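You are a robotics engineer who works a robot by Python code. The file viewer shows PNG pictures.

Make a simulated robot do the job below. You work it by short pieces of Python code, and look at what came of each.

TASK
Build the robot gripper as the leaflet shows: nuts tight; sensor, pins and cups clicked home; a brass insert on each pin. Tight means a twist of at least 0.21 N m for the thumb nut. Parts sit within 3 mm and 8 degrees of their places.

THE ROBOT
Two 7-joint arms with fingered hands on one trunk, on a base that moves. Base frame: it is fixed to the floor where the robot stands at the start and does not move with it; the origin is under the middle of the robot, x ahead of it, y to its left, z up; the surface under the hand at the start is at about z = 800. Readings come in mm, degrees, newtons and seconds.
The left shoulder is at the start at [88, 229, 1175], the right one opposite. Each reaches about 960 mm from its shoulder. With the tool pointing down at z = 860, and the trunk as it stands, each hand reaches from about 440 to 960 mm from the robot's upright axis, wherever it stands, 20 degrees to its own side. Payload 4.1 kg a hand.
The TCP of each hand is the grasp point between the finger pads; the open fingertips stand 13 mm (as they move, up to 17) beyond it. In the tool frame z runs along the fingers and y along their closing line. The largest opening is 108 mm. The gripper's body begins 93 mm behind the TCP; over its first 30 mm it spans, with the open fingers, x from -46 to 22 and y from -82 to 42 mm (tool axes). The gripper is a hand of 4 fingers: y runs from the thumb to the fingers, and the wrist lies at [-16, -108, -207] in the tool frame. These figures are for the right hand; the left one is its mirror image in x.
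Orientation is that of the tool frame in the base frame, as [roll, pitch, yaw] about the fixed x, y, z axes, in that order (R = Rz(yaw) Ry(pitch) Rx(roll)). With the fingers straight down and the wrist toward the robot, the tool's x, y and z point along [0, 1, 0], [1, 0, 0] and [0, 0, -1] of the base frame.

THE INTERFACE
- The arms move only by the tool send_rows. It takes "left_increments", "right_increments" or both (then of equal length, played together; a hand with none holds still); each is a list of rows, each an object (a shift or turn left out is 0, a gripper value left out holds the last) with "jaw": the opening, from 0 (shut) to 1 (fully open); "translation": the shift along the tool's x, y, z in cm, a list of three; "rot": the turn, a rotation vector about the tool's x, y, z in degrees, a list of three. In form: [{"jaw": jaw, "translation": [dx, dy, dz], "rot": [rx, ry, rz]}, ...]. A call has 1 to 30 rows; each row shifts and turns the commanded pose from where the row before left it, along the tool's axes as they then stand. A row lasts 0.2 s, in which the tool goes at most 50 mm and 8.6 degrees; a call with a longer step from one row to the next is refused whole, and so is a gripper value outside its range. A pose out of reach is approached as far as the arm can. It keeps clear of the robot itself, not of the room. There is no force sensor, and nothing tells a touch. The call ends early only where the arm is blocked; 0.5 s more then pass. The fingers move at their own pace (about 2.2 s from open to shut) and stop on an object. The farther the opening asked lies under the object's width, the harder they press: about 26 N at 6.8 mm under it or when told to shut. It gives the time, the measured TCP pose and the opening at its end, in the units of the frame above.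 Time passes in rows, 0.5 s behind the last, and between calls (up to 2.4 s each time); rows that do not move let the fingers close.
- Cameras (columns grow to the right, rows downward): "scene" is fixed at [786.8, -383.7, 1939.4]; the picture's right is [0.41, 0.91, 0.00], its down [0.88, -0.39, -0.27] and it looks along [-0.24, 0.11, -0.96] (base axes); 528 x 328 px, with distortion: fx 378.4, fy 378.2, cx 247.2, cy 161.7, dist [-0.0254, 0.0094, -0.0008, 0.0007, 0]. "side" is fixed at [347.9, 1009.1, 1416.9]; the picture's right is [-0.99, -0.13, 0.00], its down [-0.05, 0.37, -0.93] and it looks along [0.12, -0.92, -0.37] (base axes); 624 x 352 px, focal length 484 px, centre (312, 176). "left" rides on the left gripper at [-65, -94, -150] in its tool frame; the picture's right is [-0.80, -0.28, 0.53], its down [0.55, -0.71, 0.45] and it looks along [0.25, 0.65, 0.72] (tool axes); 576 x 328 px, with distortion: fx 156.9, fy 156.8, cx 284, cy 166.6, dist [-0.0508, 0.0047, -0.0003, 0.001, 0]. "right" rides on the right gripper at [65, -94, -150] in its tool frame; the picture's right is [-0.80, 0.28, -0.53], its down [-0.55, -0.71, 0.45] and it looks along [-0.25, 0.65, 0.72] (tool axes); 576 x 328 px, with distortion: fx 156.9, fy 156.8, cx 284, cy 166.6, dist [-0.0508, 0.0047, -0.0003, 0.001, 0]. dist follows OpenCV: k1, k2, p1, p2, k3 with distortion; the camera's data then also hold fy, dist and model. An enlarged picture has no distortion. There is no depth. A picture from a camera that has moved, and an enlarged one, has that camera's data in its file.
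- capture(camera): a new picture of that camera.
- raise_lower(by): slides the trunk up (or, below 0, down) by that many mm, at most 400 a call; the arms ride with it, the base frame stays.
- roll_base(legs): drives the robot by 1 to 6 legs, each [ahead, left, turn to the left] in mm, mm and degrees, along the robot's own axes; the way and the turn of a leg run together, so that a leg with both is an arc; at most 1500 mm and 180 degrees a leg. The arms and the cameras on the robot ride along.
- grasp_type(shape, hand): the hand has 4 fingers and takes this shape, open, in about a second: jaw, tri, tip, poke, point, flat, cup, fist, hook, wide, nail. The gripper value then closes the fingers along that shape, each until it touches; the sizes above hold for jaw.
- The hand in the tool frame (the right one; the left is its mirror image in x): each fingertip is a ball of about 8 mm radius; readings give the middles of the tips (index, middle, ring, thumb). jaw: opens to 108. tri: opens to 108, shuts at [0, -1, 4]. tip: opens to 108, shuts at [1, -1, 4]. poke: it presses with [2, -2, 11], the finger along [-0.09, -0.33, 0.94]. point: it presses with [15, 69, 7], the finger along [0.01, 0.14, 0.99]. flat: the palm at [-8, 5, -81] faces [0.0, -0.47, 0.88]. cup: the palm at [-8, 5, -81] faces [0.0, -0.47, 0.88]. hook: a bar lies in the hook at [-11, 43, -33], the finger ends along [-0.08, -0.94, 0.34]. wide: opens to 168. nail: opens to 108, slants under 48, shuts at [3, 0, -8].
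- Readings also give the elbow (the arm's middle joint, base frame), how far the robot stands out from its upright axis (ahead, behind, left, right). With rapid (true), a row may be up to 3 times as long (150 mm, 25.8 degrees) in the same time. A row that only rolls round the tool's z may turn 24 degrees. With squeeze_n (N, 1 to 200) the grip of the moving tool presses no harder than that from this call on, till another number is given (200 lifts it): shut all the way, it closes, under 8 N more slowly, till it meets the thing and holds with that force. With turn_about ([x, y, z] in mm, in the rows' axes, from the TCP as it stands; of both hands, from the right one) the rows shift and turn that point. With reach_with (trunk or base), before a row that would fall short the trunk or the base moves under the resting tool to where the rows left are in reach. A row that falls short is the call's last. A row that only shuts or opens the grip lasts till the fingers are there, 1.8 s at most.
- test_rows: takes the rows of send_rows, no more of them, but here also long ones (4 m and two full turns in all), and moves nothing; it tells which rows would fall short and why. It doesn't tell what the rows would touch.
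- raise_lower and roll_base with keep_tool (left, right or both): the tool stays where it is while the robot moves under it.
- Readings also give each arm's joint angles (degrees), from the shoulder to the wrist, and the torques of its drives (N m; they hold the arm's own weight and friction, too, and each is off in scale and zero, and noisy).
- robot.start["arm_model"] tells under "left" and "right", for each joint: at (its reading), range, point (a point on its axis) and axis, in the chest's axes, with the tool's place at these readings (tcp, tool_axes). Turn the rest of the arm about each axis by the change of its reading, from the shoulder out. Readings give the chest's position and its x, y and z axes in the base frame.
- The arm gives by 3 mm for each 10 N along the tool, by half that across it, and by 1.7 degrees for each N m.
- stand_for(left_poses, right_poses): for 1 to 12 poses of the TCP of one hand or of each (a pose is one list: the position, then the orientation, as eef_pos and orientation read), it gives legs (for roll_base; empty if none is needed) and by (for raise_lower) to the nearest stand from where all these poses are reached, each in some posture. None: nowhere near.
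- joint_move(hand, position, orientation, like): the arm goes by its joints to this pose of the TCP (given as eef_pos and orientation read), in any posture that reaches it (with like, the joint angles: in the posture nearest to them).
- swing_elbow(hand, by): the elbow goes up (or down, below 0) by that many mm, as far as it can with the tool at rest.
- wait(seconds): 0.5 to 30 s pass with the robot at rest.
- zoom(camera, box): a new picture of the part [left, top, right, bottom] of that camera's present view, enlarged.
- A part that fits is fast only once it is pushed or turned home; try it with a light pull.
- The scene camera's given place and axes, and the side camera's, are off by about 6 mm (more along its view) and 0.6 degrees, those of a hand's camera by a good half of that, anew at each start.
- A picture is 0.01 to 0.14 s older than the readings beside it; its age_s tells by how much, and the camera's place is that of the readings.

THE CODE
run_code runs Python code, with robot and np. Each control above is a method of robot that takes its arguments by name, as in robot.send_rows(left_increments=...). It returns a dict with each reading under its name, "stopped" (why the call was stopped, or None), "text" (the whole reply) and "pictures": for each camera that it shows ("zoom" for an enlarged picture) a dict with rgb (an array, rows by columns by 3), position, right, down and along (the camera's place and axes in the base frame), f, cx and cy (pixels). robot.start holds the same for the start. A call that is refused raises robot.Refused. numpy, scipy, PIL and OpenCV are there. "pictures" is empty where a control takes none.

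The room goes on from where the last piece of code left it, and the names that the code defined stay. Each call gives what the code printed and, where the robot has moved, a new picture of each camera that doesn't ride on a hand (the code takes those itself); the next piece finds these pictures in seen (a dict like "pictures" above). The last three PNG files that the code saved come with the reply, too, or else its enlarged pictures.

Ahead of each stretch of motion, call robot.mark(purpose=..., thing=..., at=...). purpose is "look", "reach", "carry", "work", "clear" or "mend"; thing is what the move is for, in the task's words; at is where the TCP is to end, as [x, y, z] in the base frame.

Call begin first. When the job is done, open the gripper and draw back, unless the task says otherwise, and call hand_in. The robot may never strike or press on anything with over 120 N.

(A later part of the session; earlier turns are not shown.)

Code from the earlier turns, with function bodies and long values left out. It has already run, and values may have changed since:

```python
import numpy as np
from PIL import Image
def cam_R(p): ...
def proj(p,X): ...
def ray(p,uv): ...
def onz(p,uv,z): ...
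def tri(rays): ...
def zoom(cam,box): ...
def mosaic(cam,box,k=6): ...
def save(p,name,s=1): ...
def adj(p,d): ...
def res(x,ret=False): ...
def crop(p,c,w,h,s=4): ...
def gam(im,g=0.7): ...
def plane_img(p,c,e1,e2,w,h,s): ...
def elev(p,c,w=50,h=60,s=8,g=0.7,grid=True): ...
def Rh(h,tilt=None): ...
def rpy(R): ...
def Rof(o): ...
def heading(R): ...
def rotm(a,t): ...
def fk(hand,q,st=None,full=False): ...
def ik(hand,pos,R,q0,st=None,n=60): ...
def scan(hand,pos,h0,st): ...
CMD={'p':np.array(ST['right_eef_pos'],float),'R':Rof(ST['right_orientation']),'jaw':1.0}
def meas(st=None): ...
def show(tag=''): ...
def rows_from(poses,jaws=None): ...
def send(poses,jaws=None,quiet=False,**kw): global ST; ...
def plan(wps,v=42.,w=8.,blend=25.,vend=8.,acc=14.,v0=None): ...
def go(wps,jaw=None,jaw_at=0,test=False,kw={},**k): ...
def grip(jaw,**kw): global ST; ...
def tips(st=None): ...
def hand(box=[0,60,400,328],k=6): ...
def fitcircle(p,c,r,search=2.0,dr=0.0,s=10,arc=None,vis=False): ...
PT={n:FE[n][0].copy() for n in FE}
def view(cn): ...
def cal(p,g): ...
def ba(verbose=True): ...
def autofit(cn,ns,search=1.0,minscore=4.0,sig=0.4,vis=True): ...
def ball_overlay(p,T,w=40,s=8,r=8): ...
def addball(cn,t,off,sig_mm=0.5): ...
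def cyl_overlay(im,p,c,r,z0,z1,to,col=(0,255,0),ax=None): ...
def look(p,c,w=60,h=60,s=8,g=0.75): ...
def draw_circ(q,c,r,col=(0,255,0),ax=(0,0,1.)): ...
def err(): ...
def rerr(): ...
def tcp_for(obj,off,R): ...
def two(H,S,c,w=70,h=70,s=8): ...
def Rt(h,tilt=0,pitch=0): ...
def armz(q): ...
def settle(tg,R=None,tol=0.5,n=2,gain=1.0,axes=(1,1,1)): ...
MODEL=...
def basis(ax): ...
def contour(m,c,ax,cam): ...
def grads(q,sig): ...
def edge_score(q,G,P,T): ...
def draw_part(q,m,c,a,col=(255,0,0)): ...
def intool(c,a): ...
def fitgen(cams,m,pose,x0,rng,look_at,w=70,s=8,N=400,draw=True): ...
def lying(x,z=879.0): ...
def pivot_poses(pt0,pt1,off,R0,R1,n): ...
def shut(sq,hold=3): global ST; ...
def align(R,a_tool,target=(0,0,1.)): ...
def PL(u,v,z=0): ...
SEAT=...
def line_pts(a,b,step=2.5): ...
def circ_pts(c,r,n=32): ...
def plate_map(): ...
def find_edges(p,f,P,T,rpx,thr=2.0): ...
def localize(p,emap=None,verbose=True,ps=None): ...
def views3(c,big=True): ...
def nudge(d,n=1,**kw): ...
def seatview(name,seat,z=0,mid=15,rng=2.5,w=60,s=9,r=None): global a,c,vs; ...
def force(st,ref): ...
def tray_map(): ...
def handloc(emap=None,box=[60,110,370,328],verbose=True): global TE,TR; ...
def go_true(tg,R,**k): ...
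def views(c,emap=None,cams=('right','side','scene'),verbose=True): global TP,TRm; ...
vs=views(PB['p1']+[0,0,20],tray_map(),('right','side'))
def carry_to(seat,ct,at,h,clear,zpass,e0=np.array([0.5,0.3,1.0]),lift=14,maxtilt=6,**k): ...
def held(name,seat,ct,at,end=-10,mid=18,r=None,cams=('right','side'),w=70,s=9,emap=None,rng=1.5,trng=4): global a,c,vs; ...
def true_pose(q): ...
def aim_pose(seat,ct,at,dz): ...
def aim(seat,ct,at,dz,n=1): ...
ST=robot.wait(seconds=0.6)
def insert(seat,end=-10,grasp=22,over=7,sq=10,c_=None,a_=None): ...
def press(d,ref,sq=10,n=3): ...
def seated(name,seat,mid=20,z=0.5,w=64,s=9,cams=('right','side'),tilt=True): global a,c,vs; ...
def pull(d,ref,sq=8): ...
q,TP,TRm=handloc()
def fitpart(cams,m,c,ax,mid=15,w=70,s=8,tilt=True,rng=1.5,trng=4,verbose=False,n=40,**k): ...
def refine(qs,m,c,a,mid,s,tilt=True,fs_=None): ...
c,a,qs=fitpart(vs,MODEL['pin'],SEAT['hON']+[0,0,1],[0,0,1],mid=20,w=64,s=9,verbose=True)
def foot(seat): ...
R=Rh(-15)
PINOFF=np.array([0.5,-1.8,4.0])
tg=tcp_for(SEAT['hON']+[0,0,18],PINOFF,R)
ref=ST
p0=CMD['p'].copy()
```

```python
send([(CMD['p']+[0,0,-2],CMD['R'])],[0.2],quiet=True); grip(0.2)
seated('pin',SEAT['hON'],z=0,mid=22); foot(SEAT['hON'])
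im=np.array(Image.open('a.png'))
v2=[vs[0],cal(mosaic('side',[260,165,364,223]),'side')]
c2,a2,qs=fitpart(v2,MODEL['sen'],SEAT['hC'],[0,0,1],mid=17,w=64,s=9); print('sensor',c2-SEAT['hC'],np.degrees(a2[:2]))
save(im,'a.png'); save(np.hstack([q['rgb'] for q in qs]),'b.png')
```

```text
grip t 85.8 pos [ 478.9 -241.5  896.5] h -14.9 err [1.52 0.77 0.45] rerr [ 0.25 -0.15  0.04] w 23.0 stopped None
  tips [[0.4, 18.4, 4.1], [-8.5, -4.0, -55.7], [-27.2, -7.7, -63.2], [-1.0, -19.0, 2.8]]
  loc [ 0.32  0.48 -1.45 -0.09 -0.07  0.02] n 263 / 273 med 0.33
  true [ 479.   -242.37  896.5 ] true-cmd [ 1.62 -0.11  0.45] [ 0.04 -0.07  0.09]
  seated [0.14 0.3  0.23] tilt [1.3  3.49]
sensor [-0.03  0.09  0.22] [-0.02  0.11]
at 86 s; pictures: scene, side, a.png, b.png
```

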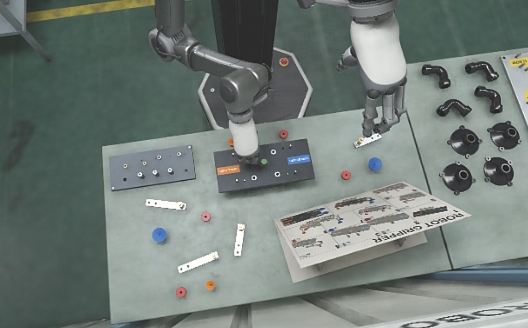

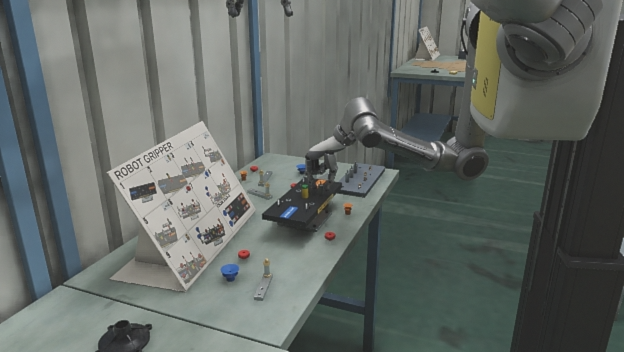

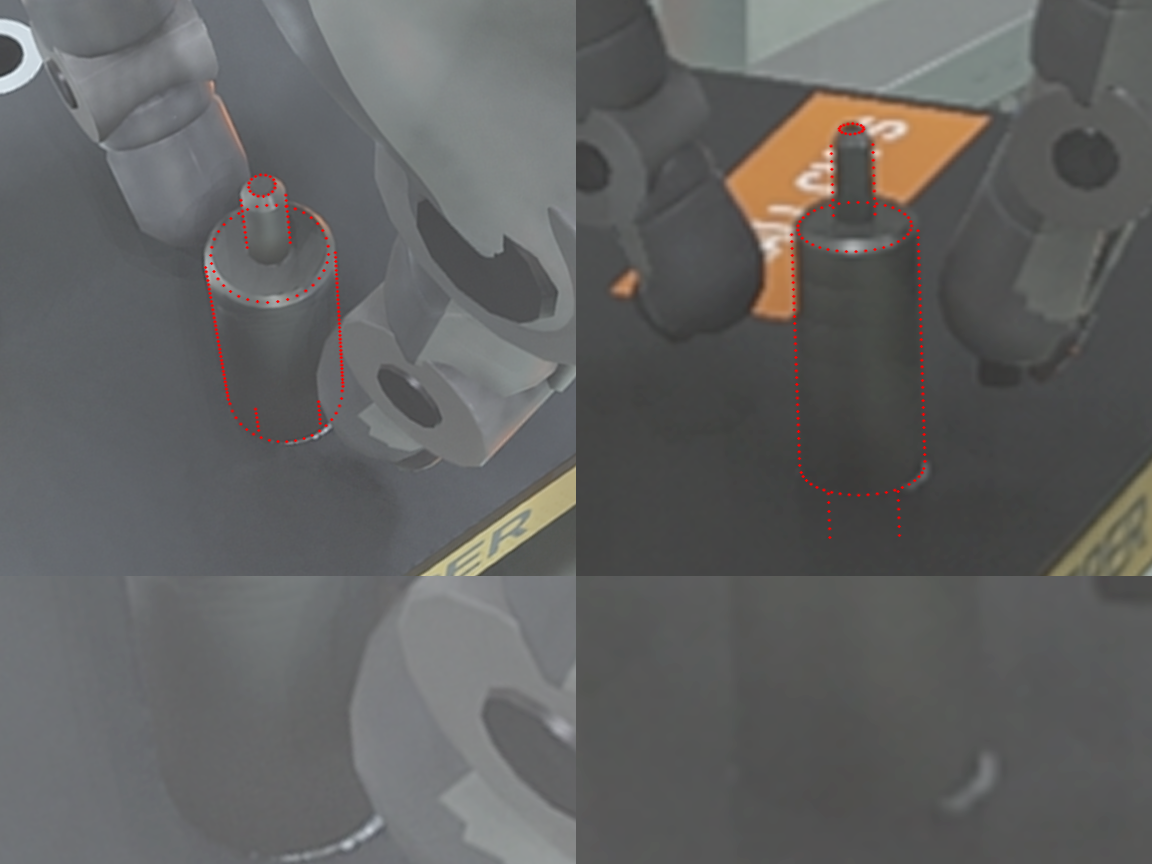

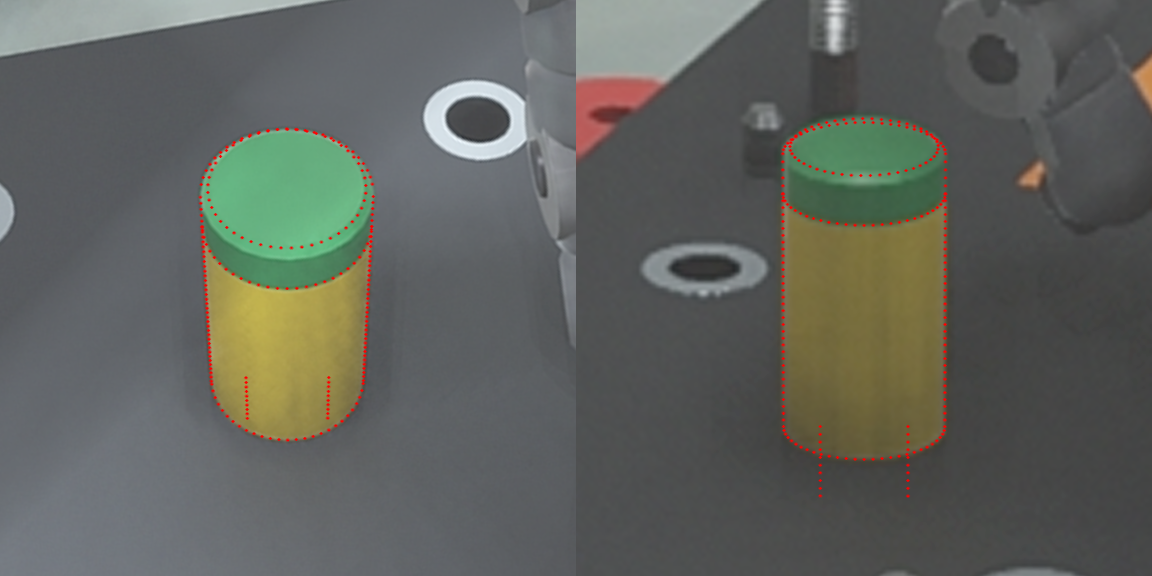

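```python
robot.mark(purpose="mend",thing="pin",at=[478,-241,910])
R=Rh(-15); tg=tcp_for(c+a*18,[-0.3,-2.2,4],R); TE=np.array([1.4,-0.1,1.0])
go_true(tg,R,v=6); shut(16,3)
nudge([-0.3,-1.3,0]); ref=ST
seated('pin',SEAT['hON'],z=0,mid=22); foot(SEAT['hON']); print(TRm.T@(c+a*18-TP),ST['right_fingertips'])
```

```text
t 86.6 pos [ 478.8 -239.2  891.1] h -15.3 err [ 0.59  1.   -0.14] rerr [-0.11 -0.23 -0.21] w 20.8 stopped None
shut t 88.3 pos [ 478.8 -239.2  891.1] h -15.3 err [ 0.59  1.   -0.14] rerr [-0.11 -0.23 -0.21] w 9.1 stopped None
  tips [[1.2, 11.6, 4.3], [-9.8, -3.4, -59.2], [-26.9, -7.4, -68.2], [0.6, -13.0, 3.4]]
 t 88.8 pos [ 478.8 -241.4  891.3] h -15.3 err [0.89 0.1  0.06] rerr [-0.11 -0.23 -0.21] w 9.5 stopped None
  loc [-1.08 -0.34 -0.15  0.07 -0.03  0.02] n 271 / 284 med 0.33
  true [ 479.13 -240.57  891.66] true-cmd [1.22 0.93 0.42] [-0.15 -0.14 -0.22]
  seated [ 0.18 -0.04  0.41] tilt [ 2.84 -0.82]
[-1.4  -0.86  3.23] [[1.2, 11.8, 4.1], [-8.9, -2.6, -63.2], [-26.9, -5.1, -69.7], [0.6, -13.0, 3.4]]
at 89 s; pictures: scene, side, a.png
```

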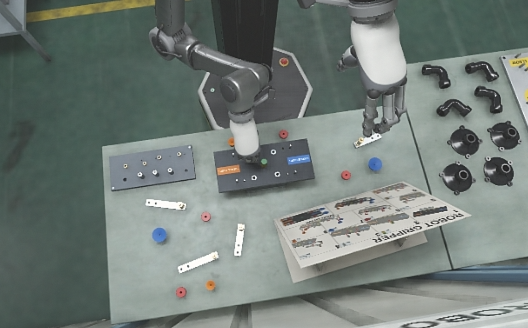

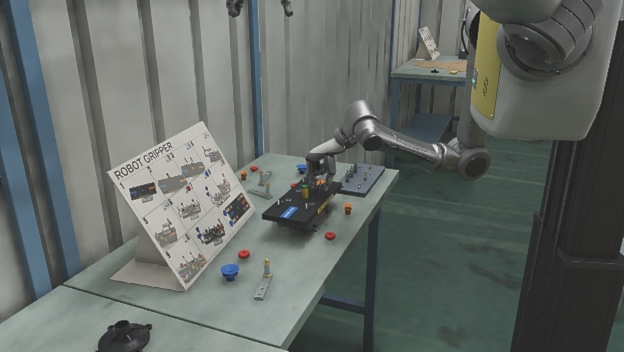

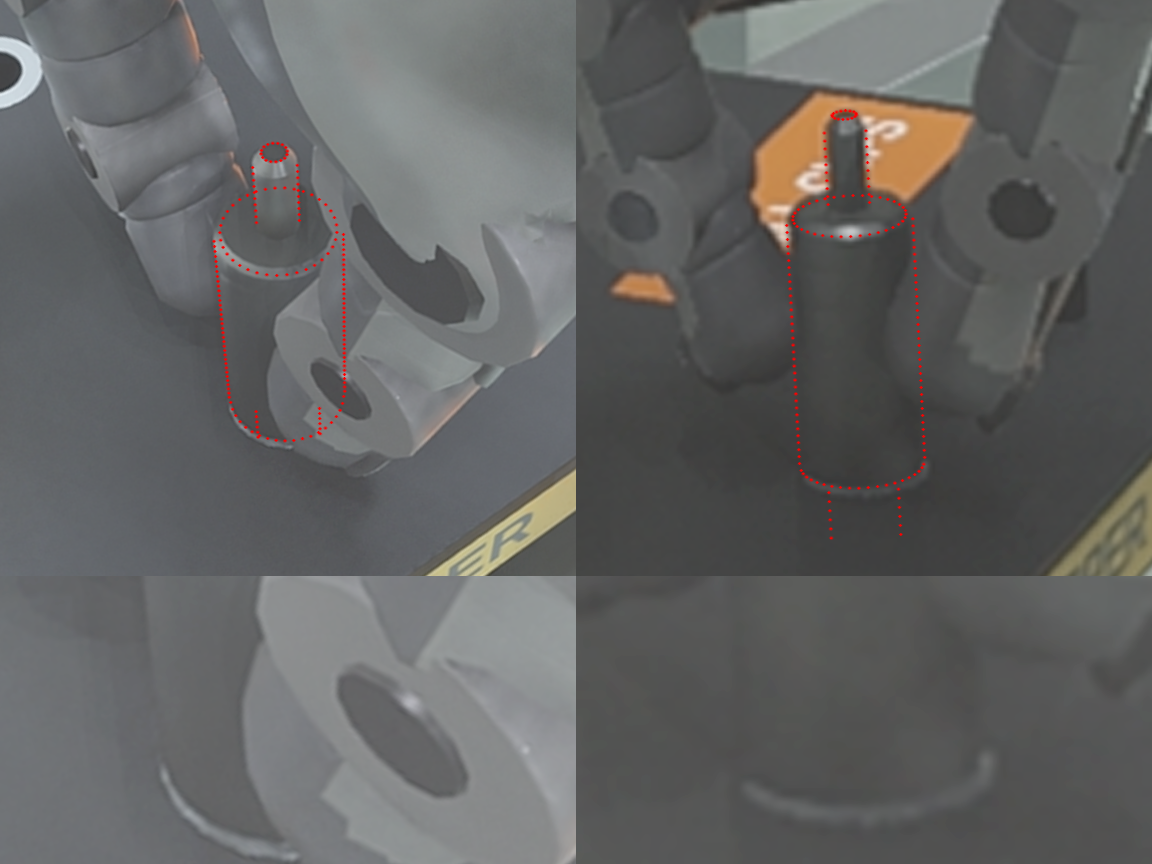

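```python
p0=CMD['p']+[-1.3,0.3,0]
send([(p0+[0,0,z],CMD['R']) for z in (0,2,4,6)]); print('  pull F',force(ST,ref),ST['right_fingertips'])
seated('pin',SEAT['hON'],z=2,mid=22); foot(SEAT['hON']); print(TRm.T@(c+a*18-TP))
```

```text
t 90.1 pos [ 477.3 -239.9  895. ] h -15.4 err [ 0.69  1.3  -2.24] rerr [-0.11 -0.23 -0.31] w 7.7 stopped None
  pull F [2.21 0.8  5.04] [[1.2, 11.8, 4.1], [-8.9, -2.6, -63.2], [-26.7, -3.4, -70.7], [-0.7, -11.6, 2.7]]
  loc [-0.63 -0.47 -0.28  0.1   0.    0.09] n 283 / 291 med 0.31
  true [ 477.58 -240.74  895.29] true-cmd [ 0.96  0.46 -1.95] [-0.15 -0.09 -0.28]
  seated [-0.04 -0.35  1.67] tilt [-0.06 -3.24]
[-2.16 -0.21  5.6 ]
at 90 s; pictures: scene, side, a.png
```

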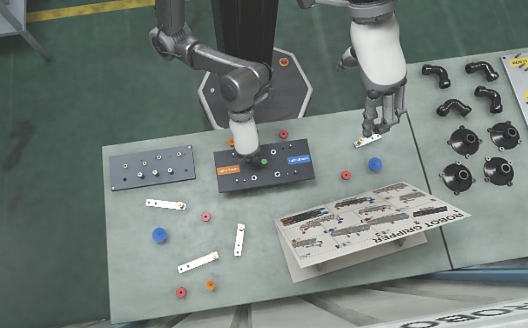

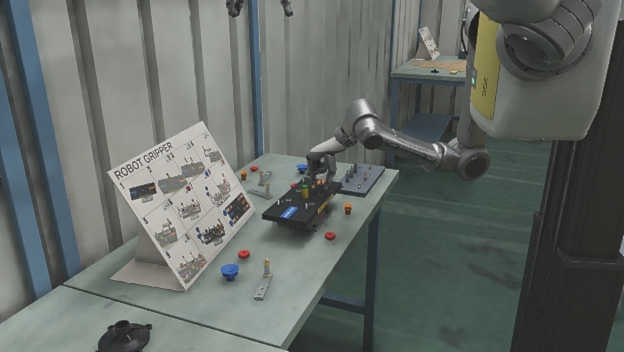

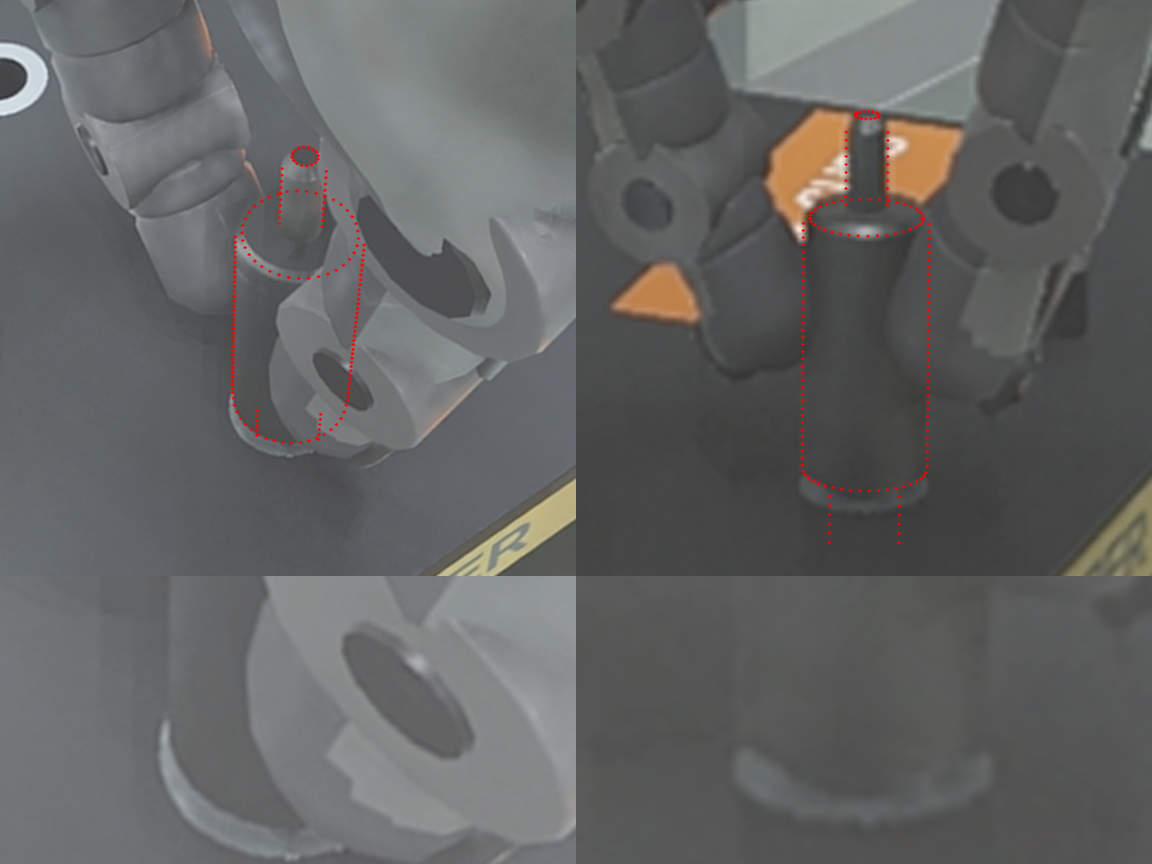

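```python
send([(CMD['p']+[0,0,-3],CMD['R'])],[0.19],quiet=True,squeeze_n=7); grip(0.19)
seated('pin',SEAT['hON'],z=1,mid=22); foot(SEAT['hON']); print(TRm.T@(c+a*18-TP))
```

```text
grip t 91.5 pos [ 476.4 -241.   896. ] h -15.4 err [-0.21  0.2   1.76] rerr [-0.11 -0.23 -0.31] w 19.2 stopped None
  tips [[0.3, 18.3, 5.3], [-9.0, -4.9, -52.3], [-27.0, -8.1, -60.6], [-1.5, -18.8, 3.1]]
  loc [ 1.05  0.15 -0.29 -0.01 -0.04  0.08] n 280 / 283 med 0.29
  true [ 476.95 -240.98  895.57] true-cmd [0.34 0.22 1.33] [-0.19 -0.17 -0.28]
  seated [-0.61  0.26  3.07] tilt [ 1.05 -5.13]
[-1.81  0.1   4.53]
at 92 s; pictures: scene, side, a.png
```

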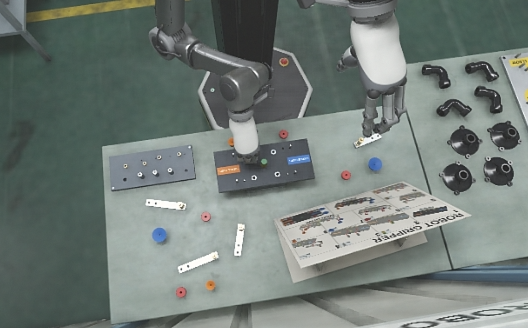

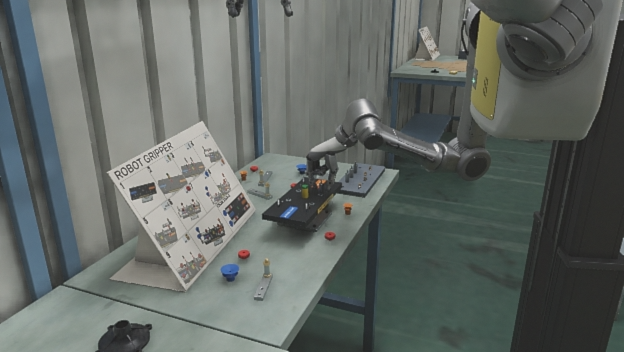

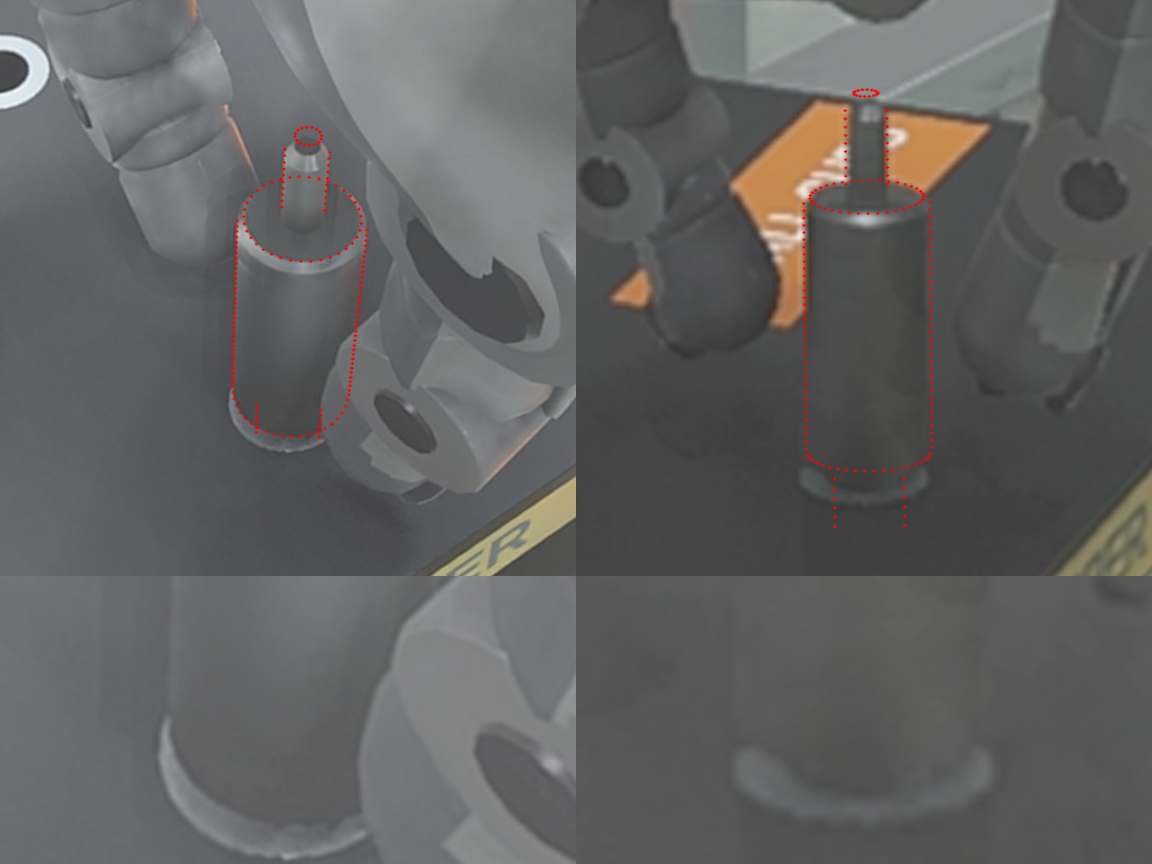

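```python
MODEL['pin']=dict(seg=[(0.7,7,29.3,7),(31.5,2.3,40,2.3),(-8.5,3.9,-3,3.9)],circ=[(0.2,6.9,'f'),(30,6.3),(30,6.3,'f'),(29.25,7,'f'),(42,1.35),(42,1.35),(40.2,2.3,'f'),(30,2.3,'f')])
c,a,qs=fitpart(vs,MODEL['pin'],SEAT['hON']+[0,0,1.8],[0,-0.05,1],mid=22,w=64,s=9,verbose=True); print(c-SEAT['hON'],TRm.T@(c+a*18-TP))
save(np.hstack([q['rgb'] for q in qs]),'a.png')
```

```text
cand 1434 [ 476.29 -241.23  872.99] [ 1.06 -5.08]
   cand 1433 [ 476.3  -241.23  873.  ] [ 1.05 -5.07]
   cand 1433 [ 476.29 -241.22  873.  ] [ 1.06 -5.08]
   cand 1430 [ 476.99 -242.    871.81] [-0.1  -3.71]
   cand 1429 [ 476.97 -241.96  871.79] [-0.05 -3.77]
   cand 1429 [ 476.96 -241.95  871.8 ] [-0.04 -3.78]
   cand 1429 [ 477.   -242.01  871.79] [-0.08 -3.74]
   cand 1429 [ 476.97 -241.96  871.79] [-0.06 -3.77]
[-0.58  0.19  2.93] [-1.85  0.16  4.67]
at 92 s; pictures: a.png
```

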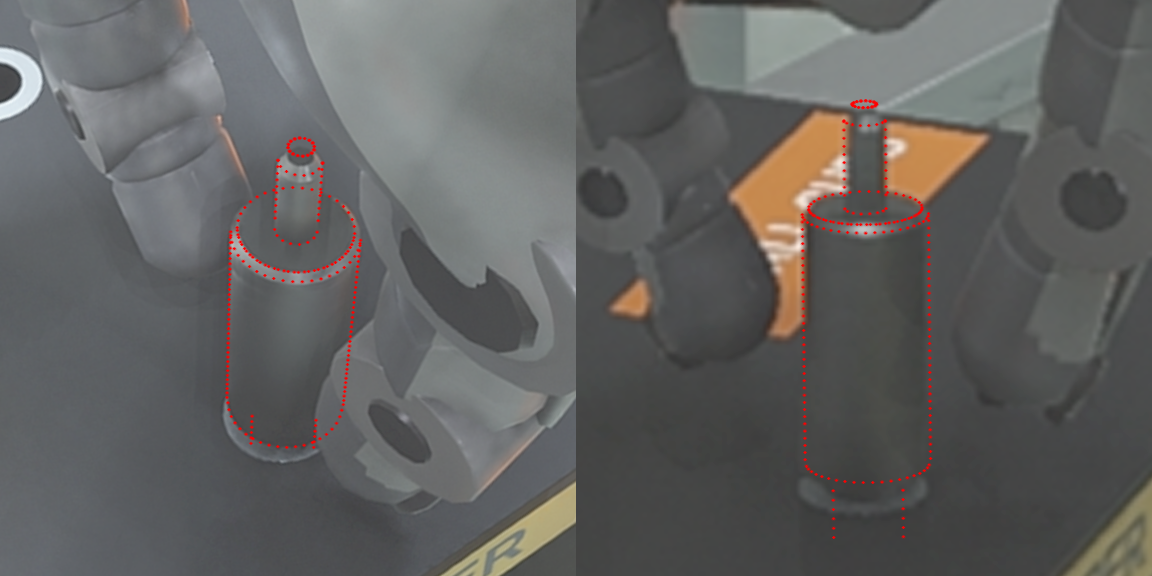

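```python
def scanz(p,c,r,zs,half=None):
    q=look(p,c+[0,0,np.mean(zs)],40,40,14); G=grads(q,14*0.08); out=[]
    for z in zs:
        m=dict(seg=[],circ=[(z,r)+((half,) if half else ())]); P,T=contour(m,c,[0,0,1],q['position']); out.append(edge_score(q,G,P,T)/len(P))
    return np.array(out)
c0=PT['p2s'].copy(); p=view('H1')
for r_,zs,half in ((1.35,np.arange(9,14,.1),None),(2.3,np.arange(7,12,.1),'f'),(2.3,np.arange(-2,2,.1),'f'),(6.3,np.arange(-2,2,.1),None),(7,np.arange(-3,1,.1),'f'),(7,np.arange(-33,-27,.1),'f')):
    v=scanz(p,c0,r_,zs,half); pk=[i for i in range(1,len(v)-1) if v[i]>v[i-1] and v[i]>v[i+1]]; print(r_,half,[(round(zs[i],1),round(v[i],1)) for i in pk])
qs=[look(view(n),c0-[0,0,9],26,52,18) for n in ('H1','S1')]+[look(vs[0],np.array([476.97,-243.3,892.8]),26,52,18)]
for q in qs[:2]: draw_part(q,MODEL['pin'],c0-[0,0,30],[0,0,1])
draw_part(qs[2],MODEL['pin'],np.array([476.97,-241.96,871.79]),[0,-0.066,1])
save(np.hstack([q['rgb'] for q in qs]),'a.png')
```

```text
1.35 None [(np.float64(11.0), np.float64(4.9)), (np.float64(11.7), np.float64(2.3)), (np.float64(13.4), np.float64(1.1)), (np.float64(13.7), np.float64(1.1))]
2.3 f [(np.float64(7.3), np.float64(2.2)), (np.float64(8.3), np.float64(2.1)), (np.float64(8.8), np.float64(2.1)), (np.float64(9.8), np.float64(2.7)), (np.float64(11.8), np.float64(1.4))]
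2.3 f [(np.float64(-1.4), np.float64(1.7)), (np.float64(-0.6), np.float64(2.3)), (np.float64(0.2), np.float64(6.1)), (np.float64(0.9), np.float64(3.5))]
6.3 None [(np.float64(0.3), np.float64(4.1))]
7 f [(np.float64(-2.4), np.float64(1.7)), (np.float64(-1.6), np.float64(1.9)), (np.float64(-0.9), np.float64(2.6)), (np.float64(-0.2), np.float64(2.0)), (np.float64(0.6), np.float64(2.0))]
7 f [(np.float64(-32.8), np.float64(1.4)), (np.float64(-31.7), np.float64(2.0)), (np.float64(-30.8), np.float64(5.2)), (np.float64(-29.8), np.float64(2.7))]
at 92 s; pictures: a.png
```

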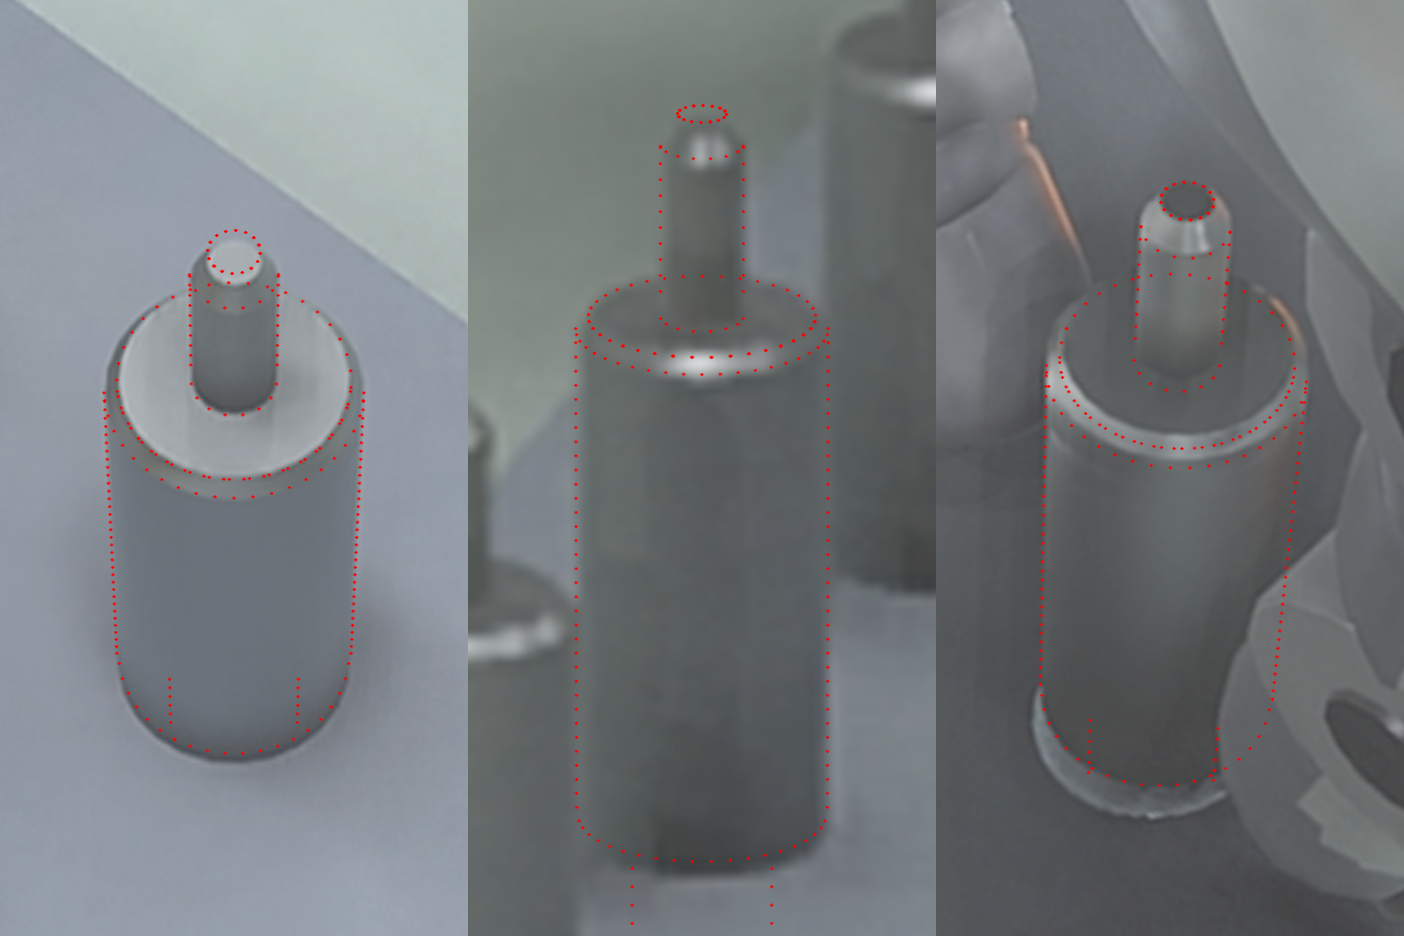

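```python
MODEL['pin']=dict(seg=[(0.7,7,30.2,7),(32.5,2.35,40.3,2.35),(-8.5,3.9,-3,3.9)],circ=[(0.1,6.95,'f'),(31,6.25),(30.15,7,'f'),(41.9,1.4),(41.9,1.4),(40.4,2.35,'f'),(31,2.35,'f')])
c,a,qs=fitpart(vs,MODEL['pin'],SEAT['hON']+[0,0,1.8],[0,-0.05,1],mid=22,w=64,s=9,verbose=True); print(c-SEAT['hON'],TRm.T@(c+a*18-TP))
R=Rh(-15); tg=tcp_for(c+a*19,[0.35,-1.6,4],R)
go_true(tg,R,v=6)
q,TP,TRm=handloc(); print(TRm.T@(c+a*19-TP))
save(np.hstack([q['rgb'] for q in qs]),'a.png')
```

```text
cand 1497 [ 476.88 -241.86  872.1 ] [-0.12 -3.69]
   cand 1495 [ 476.88 -241.87  872.08] [-0.1 -3.7]
   cand 1495 [ 476.89 -241.87  872.09] [-0.12 -3.7 ]
   cand 1494 [ 476.89 -241.87  872.08] [-0.12 -3.69]
   cand 1494 [ 476.89 -241.87  872.08] [-0.12 -3.69]
   cand 1494 [ 476.89 -241.87  872.07] [-0.12 -3.7 ]
   cand 1494 [ 476.88 -241.87  872.07] [-0.1  -3.71]
   cand 1493 [ 476.88 -241.87  872.07] [-0.1  -3.71]
[ 0.01 -0.44  2.05] [-1.97  0.42  5.51]
 t 92.2 pos [ 478.3 -243.1  896. ] h -14.9 err [0.35 0.95 2.27] rerr [-0.31 -0.24 -0.18] w 19.2 stopped None
  loc [ 0.01  0.86 -0.69  0.04 -0.03  0.02] n 280 / 281 med 0.31
  true [ 478.66 -243.58  895.51] true-cmd [0.71 0.47 1.77] [-0.36 -0.19 -0.15]
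[ 0.02 -1.89  4.44]
at 92 s; pictures: scene, side, a.png
```

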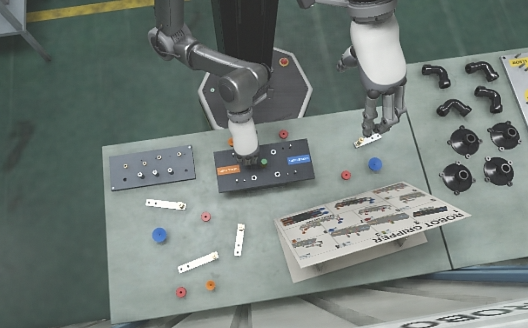

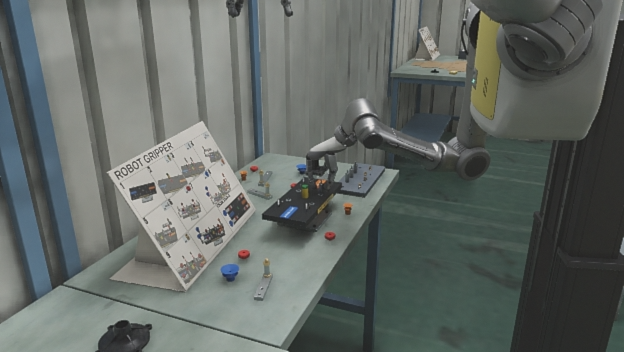

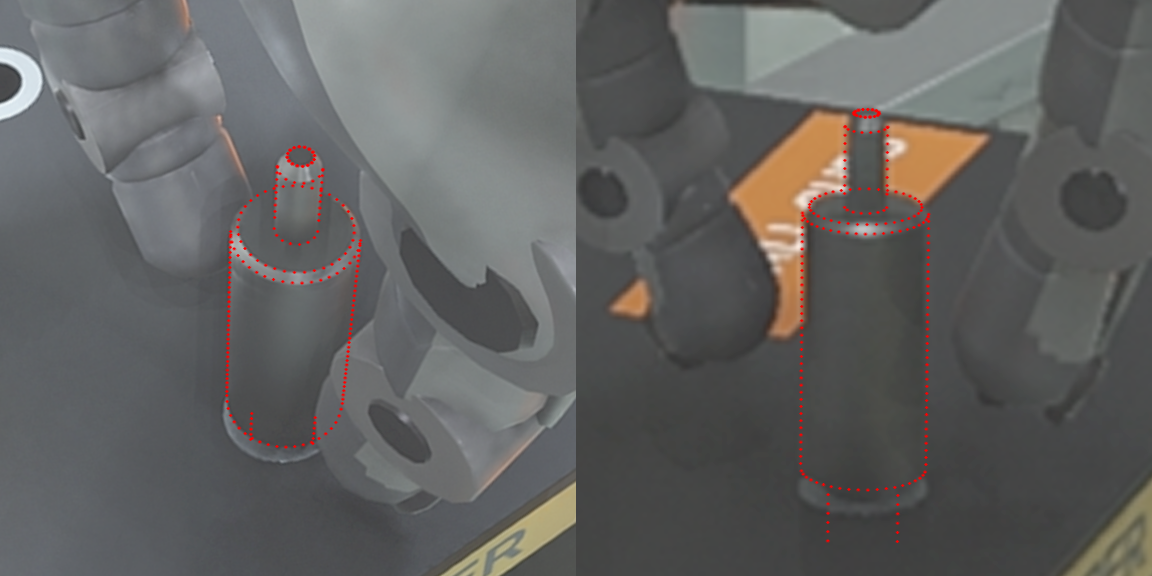

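```python
ST=robot.send_rows(right_increments=rows_from([(CMD['p']+[0,-0.3,0],CMD['R'])]*1,[0.0])+[{}]*5,squeeze_n=9); CMD['p']=CMD['p']+[0,-0.3,0]; show(); ref=ST
p0=CMD['p'].copy()
send([(p0+[0,1.9,0.5],CMD['R']),(p0+[0,1.9,3],CMD['R']),(p0+[0,1.9,5.5],CMD['R'])]); print('  pull F',force(ST,ref),ST['right_fingertips'])
seated('pin',SEAT['hON'],z=4,mid=22); foot(SEAT['hON']); print(TRm.T@(c+a*19-TP))
```

```text
t 94.2 pos [ 477.6 -244.3  894. ] h -14.9 err [-0.35  0.05  0.27] rerr [-0.31 -0.24 -0.18] w 9.0 stopped None
 t 95.3 pos [ 478.6 -241.6  898.7] h -14.8 err [ 0.65  0.85 -0.53] rerr [-0.31 -0.24 -0.08] w 7.6 stopped None
  pull F [1.04 1.56 1.45] [[1.4, 10.6, 4.9], [-10.3, -3.3, -61.2], [-26.9, -6.3, -68.3], [-0.5, -13.1, 2.7]]
  loc [-0.81  0.46 -0.53 -0.02  0.06 -0.  ] n 284 / 294 med 0.31
  true [ 477.96 -242.65  900.11] true-cmd [ 0.01 -0.2   0.88] [-0.38 -0.23 -0.12]
  seated [0.09 0.51 2.27] tilt [1.12 3.18]
[ 2.57 -1.34  8.82]
at 95 s; pictures: scene, side, a.png
```

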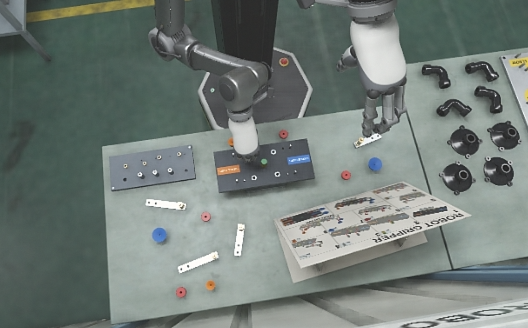

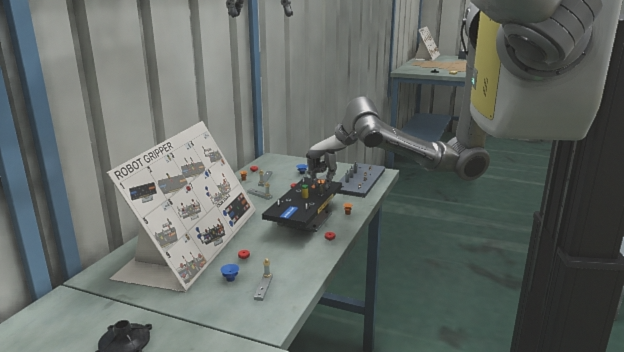

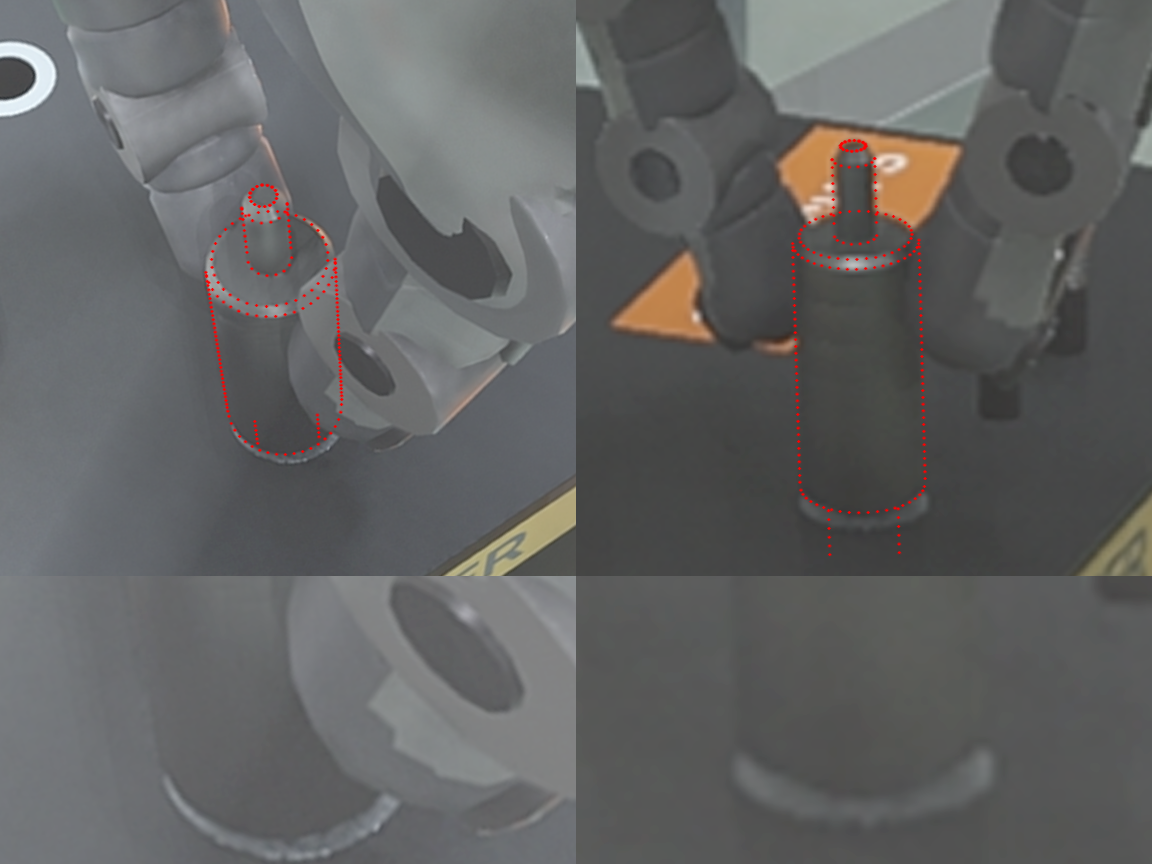

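```python
grip(0.19)
R=Rh(-15); tg=tcp_for(c+a*16,[0.45,-1.2,4],R); TE=np.array([0.7,0.2,1.6])
go_true(tg,R,v=6)
seated('pin',SEAT['hON'],z=2.3,mid=22); print(TRm.T@(c+a*16-TP))
```

```text
grip t 97.0 pos [ 478.3 -242.   899.8] h -14.9 err [0.35 0.45 0.57] rerr [-0.31 -0.24 -0.18] w 18.6 stopped None
  tips [[0.1, 19.0, 4.8], [-8.9, -3.2, -54.0], [-27.2, -7.9, -59.7], [-1.0, -19.0, 3.5]]
 t 97.9 pos [ 476.7 -241.5  891.4] h -14.9 err [-0.92 -0.54  0.71] rerr [-0.16 -0.19 -0.02] w 18.6 stopped None
  loc [ 0.33  0.15  0.17  0.08 -0.02  0.02] n 265 / 277 med 0.31
  true [ 477.77 -241.8   892.34] true-cmd [ 0.16 -0.83  1.65] [-0.2  -0.16 -0.01]
  seated [0.14 0.52 2.36] tilt [1.6  3.23]
[ 1.65 -0.76  3.97]
at 98 s; pictures: scene, side, a.png
```

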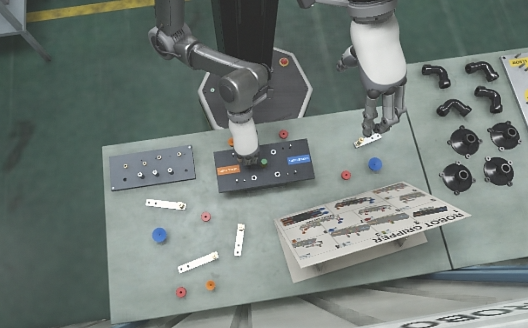

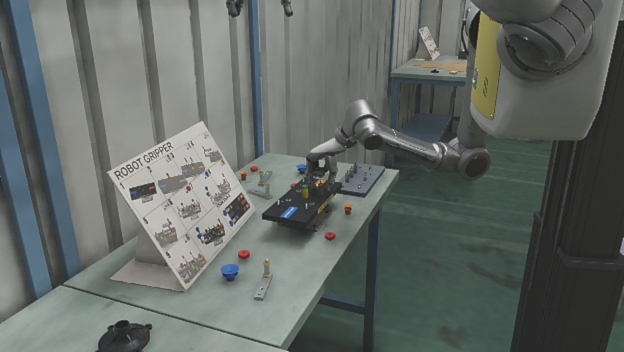

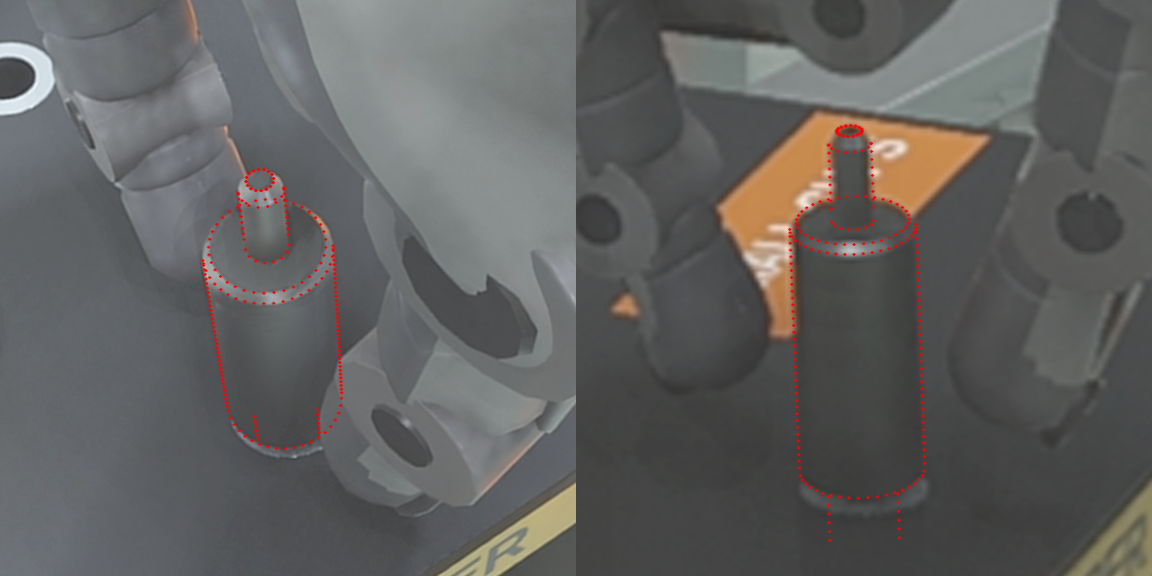

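```python
nudge(Rh(-15)@[1.1,0,0]); shut(20,6); ref=ST
seated('pin',SEAT['hON'],z=2.3,mid=22); print(TRm.T@(c+a*16-TP))
```

```text
t 98.4 pos [ 477.4 -239.1  891.7] h -14.9 err [-0.5   0.8   1.01] rerr [-0.16 -0.19 -0.02] w 18.6 stopped None
shut t 100.9 pos [ 477.5 -239.2  891.3] h -14.8 err [-0.4   0.7   0.61] rerr [-0.16 -0.19  0.08] w 8.3 stopped None
  tips [[1.7, 12.7, 4.0], [-9.0, -2.0, -63.5], [-27.8, -4.3, -71.1], [0.3, -12.5, 2.7]]
  loc [ 0.03  0.87 -0.32  0.04 -0.02  0.09] n 268 / 277 med 0.33
  true [ 478.22 -240.45  891.64] true-cmd [ 0.32 -0.55  0.95] [-0.21 -0.19  0.03]
  seated [0.04 0.47 2.3 ] tilt [1.08 2.29]
[-0.13 -1.01  3.31]
at 101 s; pictures: scene, side, a.png
```

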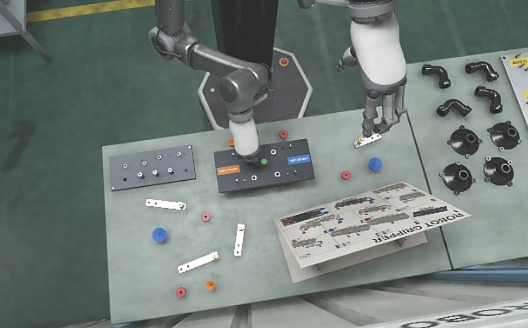

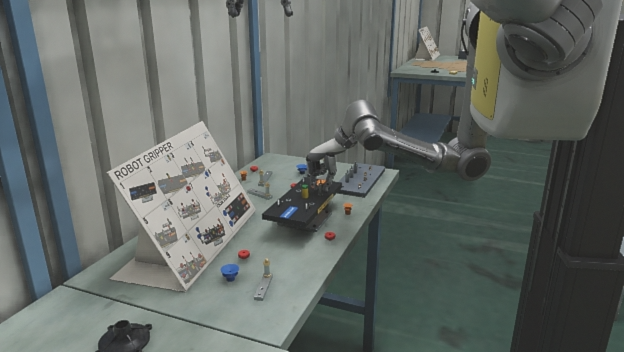

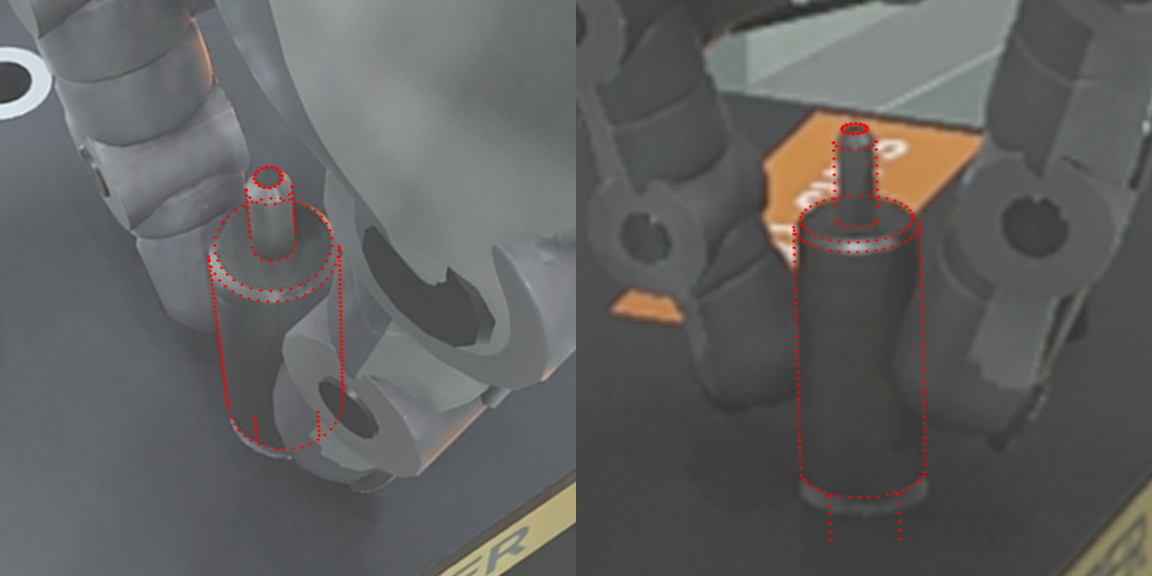

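```python
p0=CMD['p'].copy()
send([(p0+[0,-0.1*z,z],CMD['R']) for z in (1.5,3,4.5,6)]); print('  pull F',force(ST,ref),ST['right_fingertips'])
seated('pin',SEAT['hON'],z=4.5,mid=22); print(TRm.T@(c+a*16-TP))
```

```text
t 102.8 pos [ 478.3 -239.2  897. ] h -14.9 err [0.4  1.3  0.31] rerr [-0.18 -0.28 -0.02] w 9.1 stopped None
  pull F [-0.56 -0.4  -2.36] [[1.7, 12.7, 4.0], [-9.0, -3.5, -63.8], [-27.8, -4.3, -71.1], [0.3, -12.5, 2.7]]
  loc [-0.47 -1.17 -1.7  -0.08 -0.1   0.08] n 293 / 301 med 0.32
  true [ 478.57 -239.95  897.73] true-cmd [0.67 0.55 1.04] [-0.23 -0.27  0.02]
  seated [0.29 0.48 8.34] tilt [2.12 2.41]
[-0.52 -0.71  3.36]
at 103 s; pictures: scene, side, a.png
```

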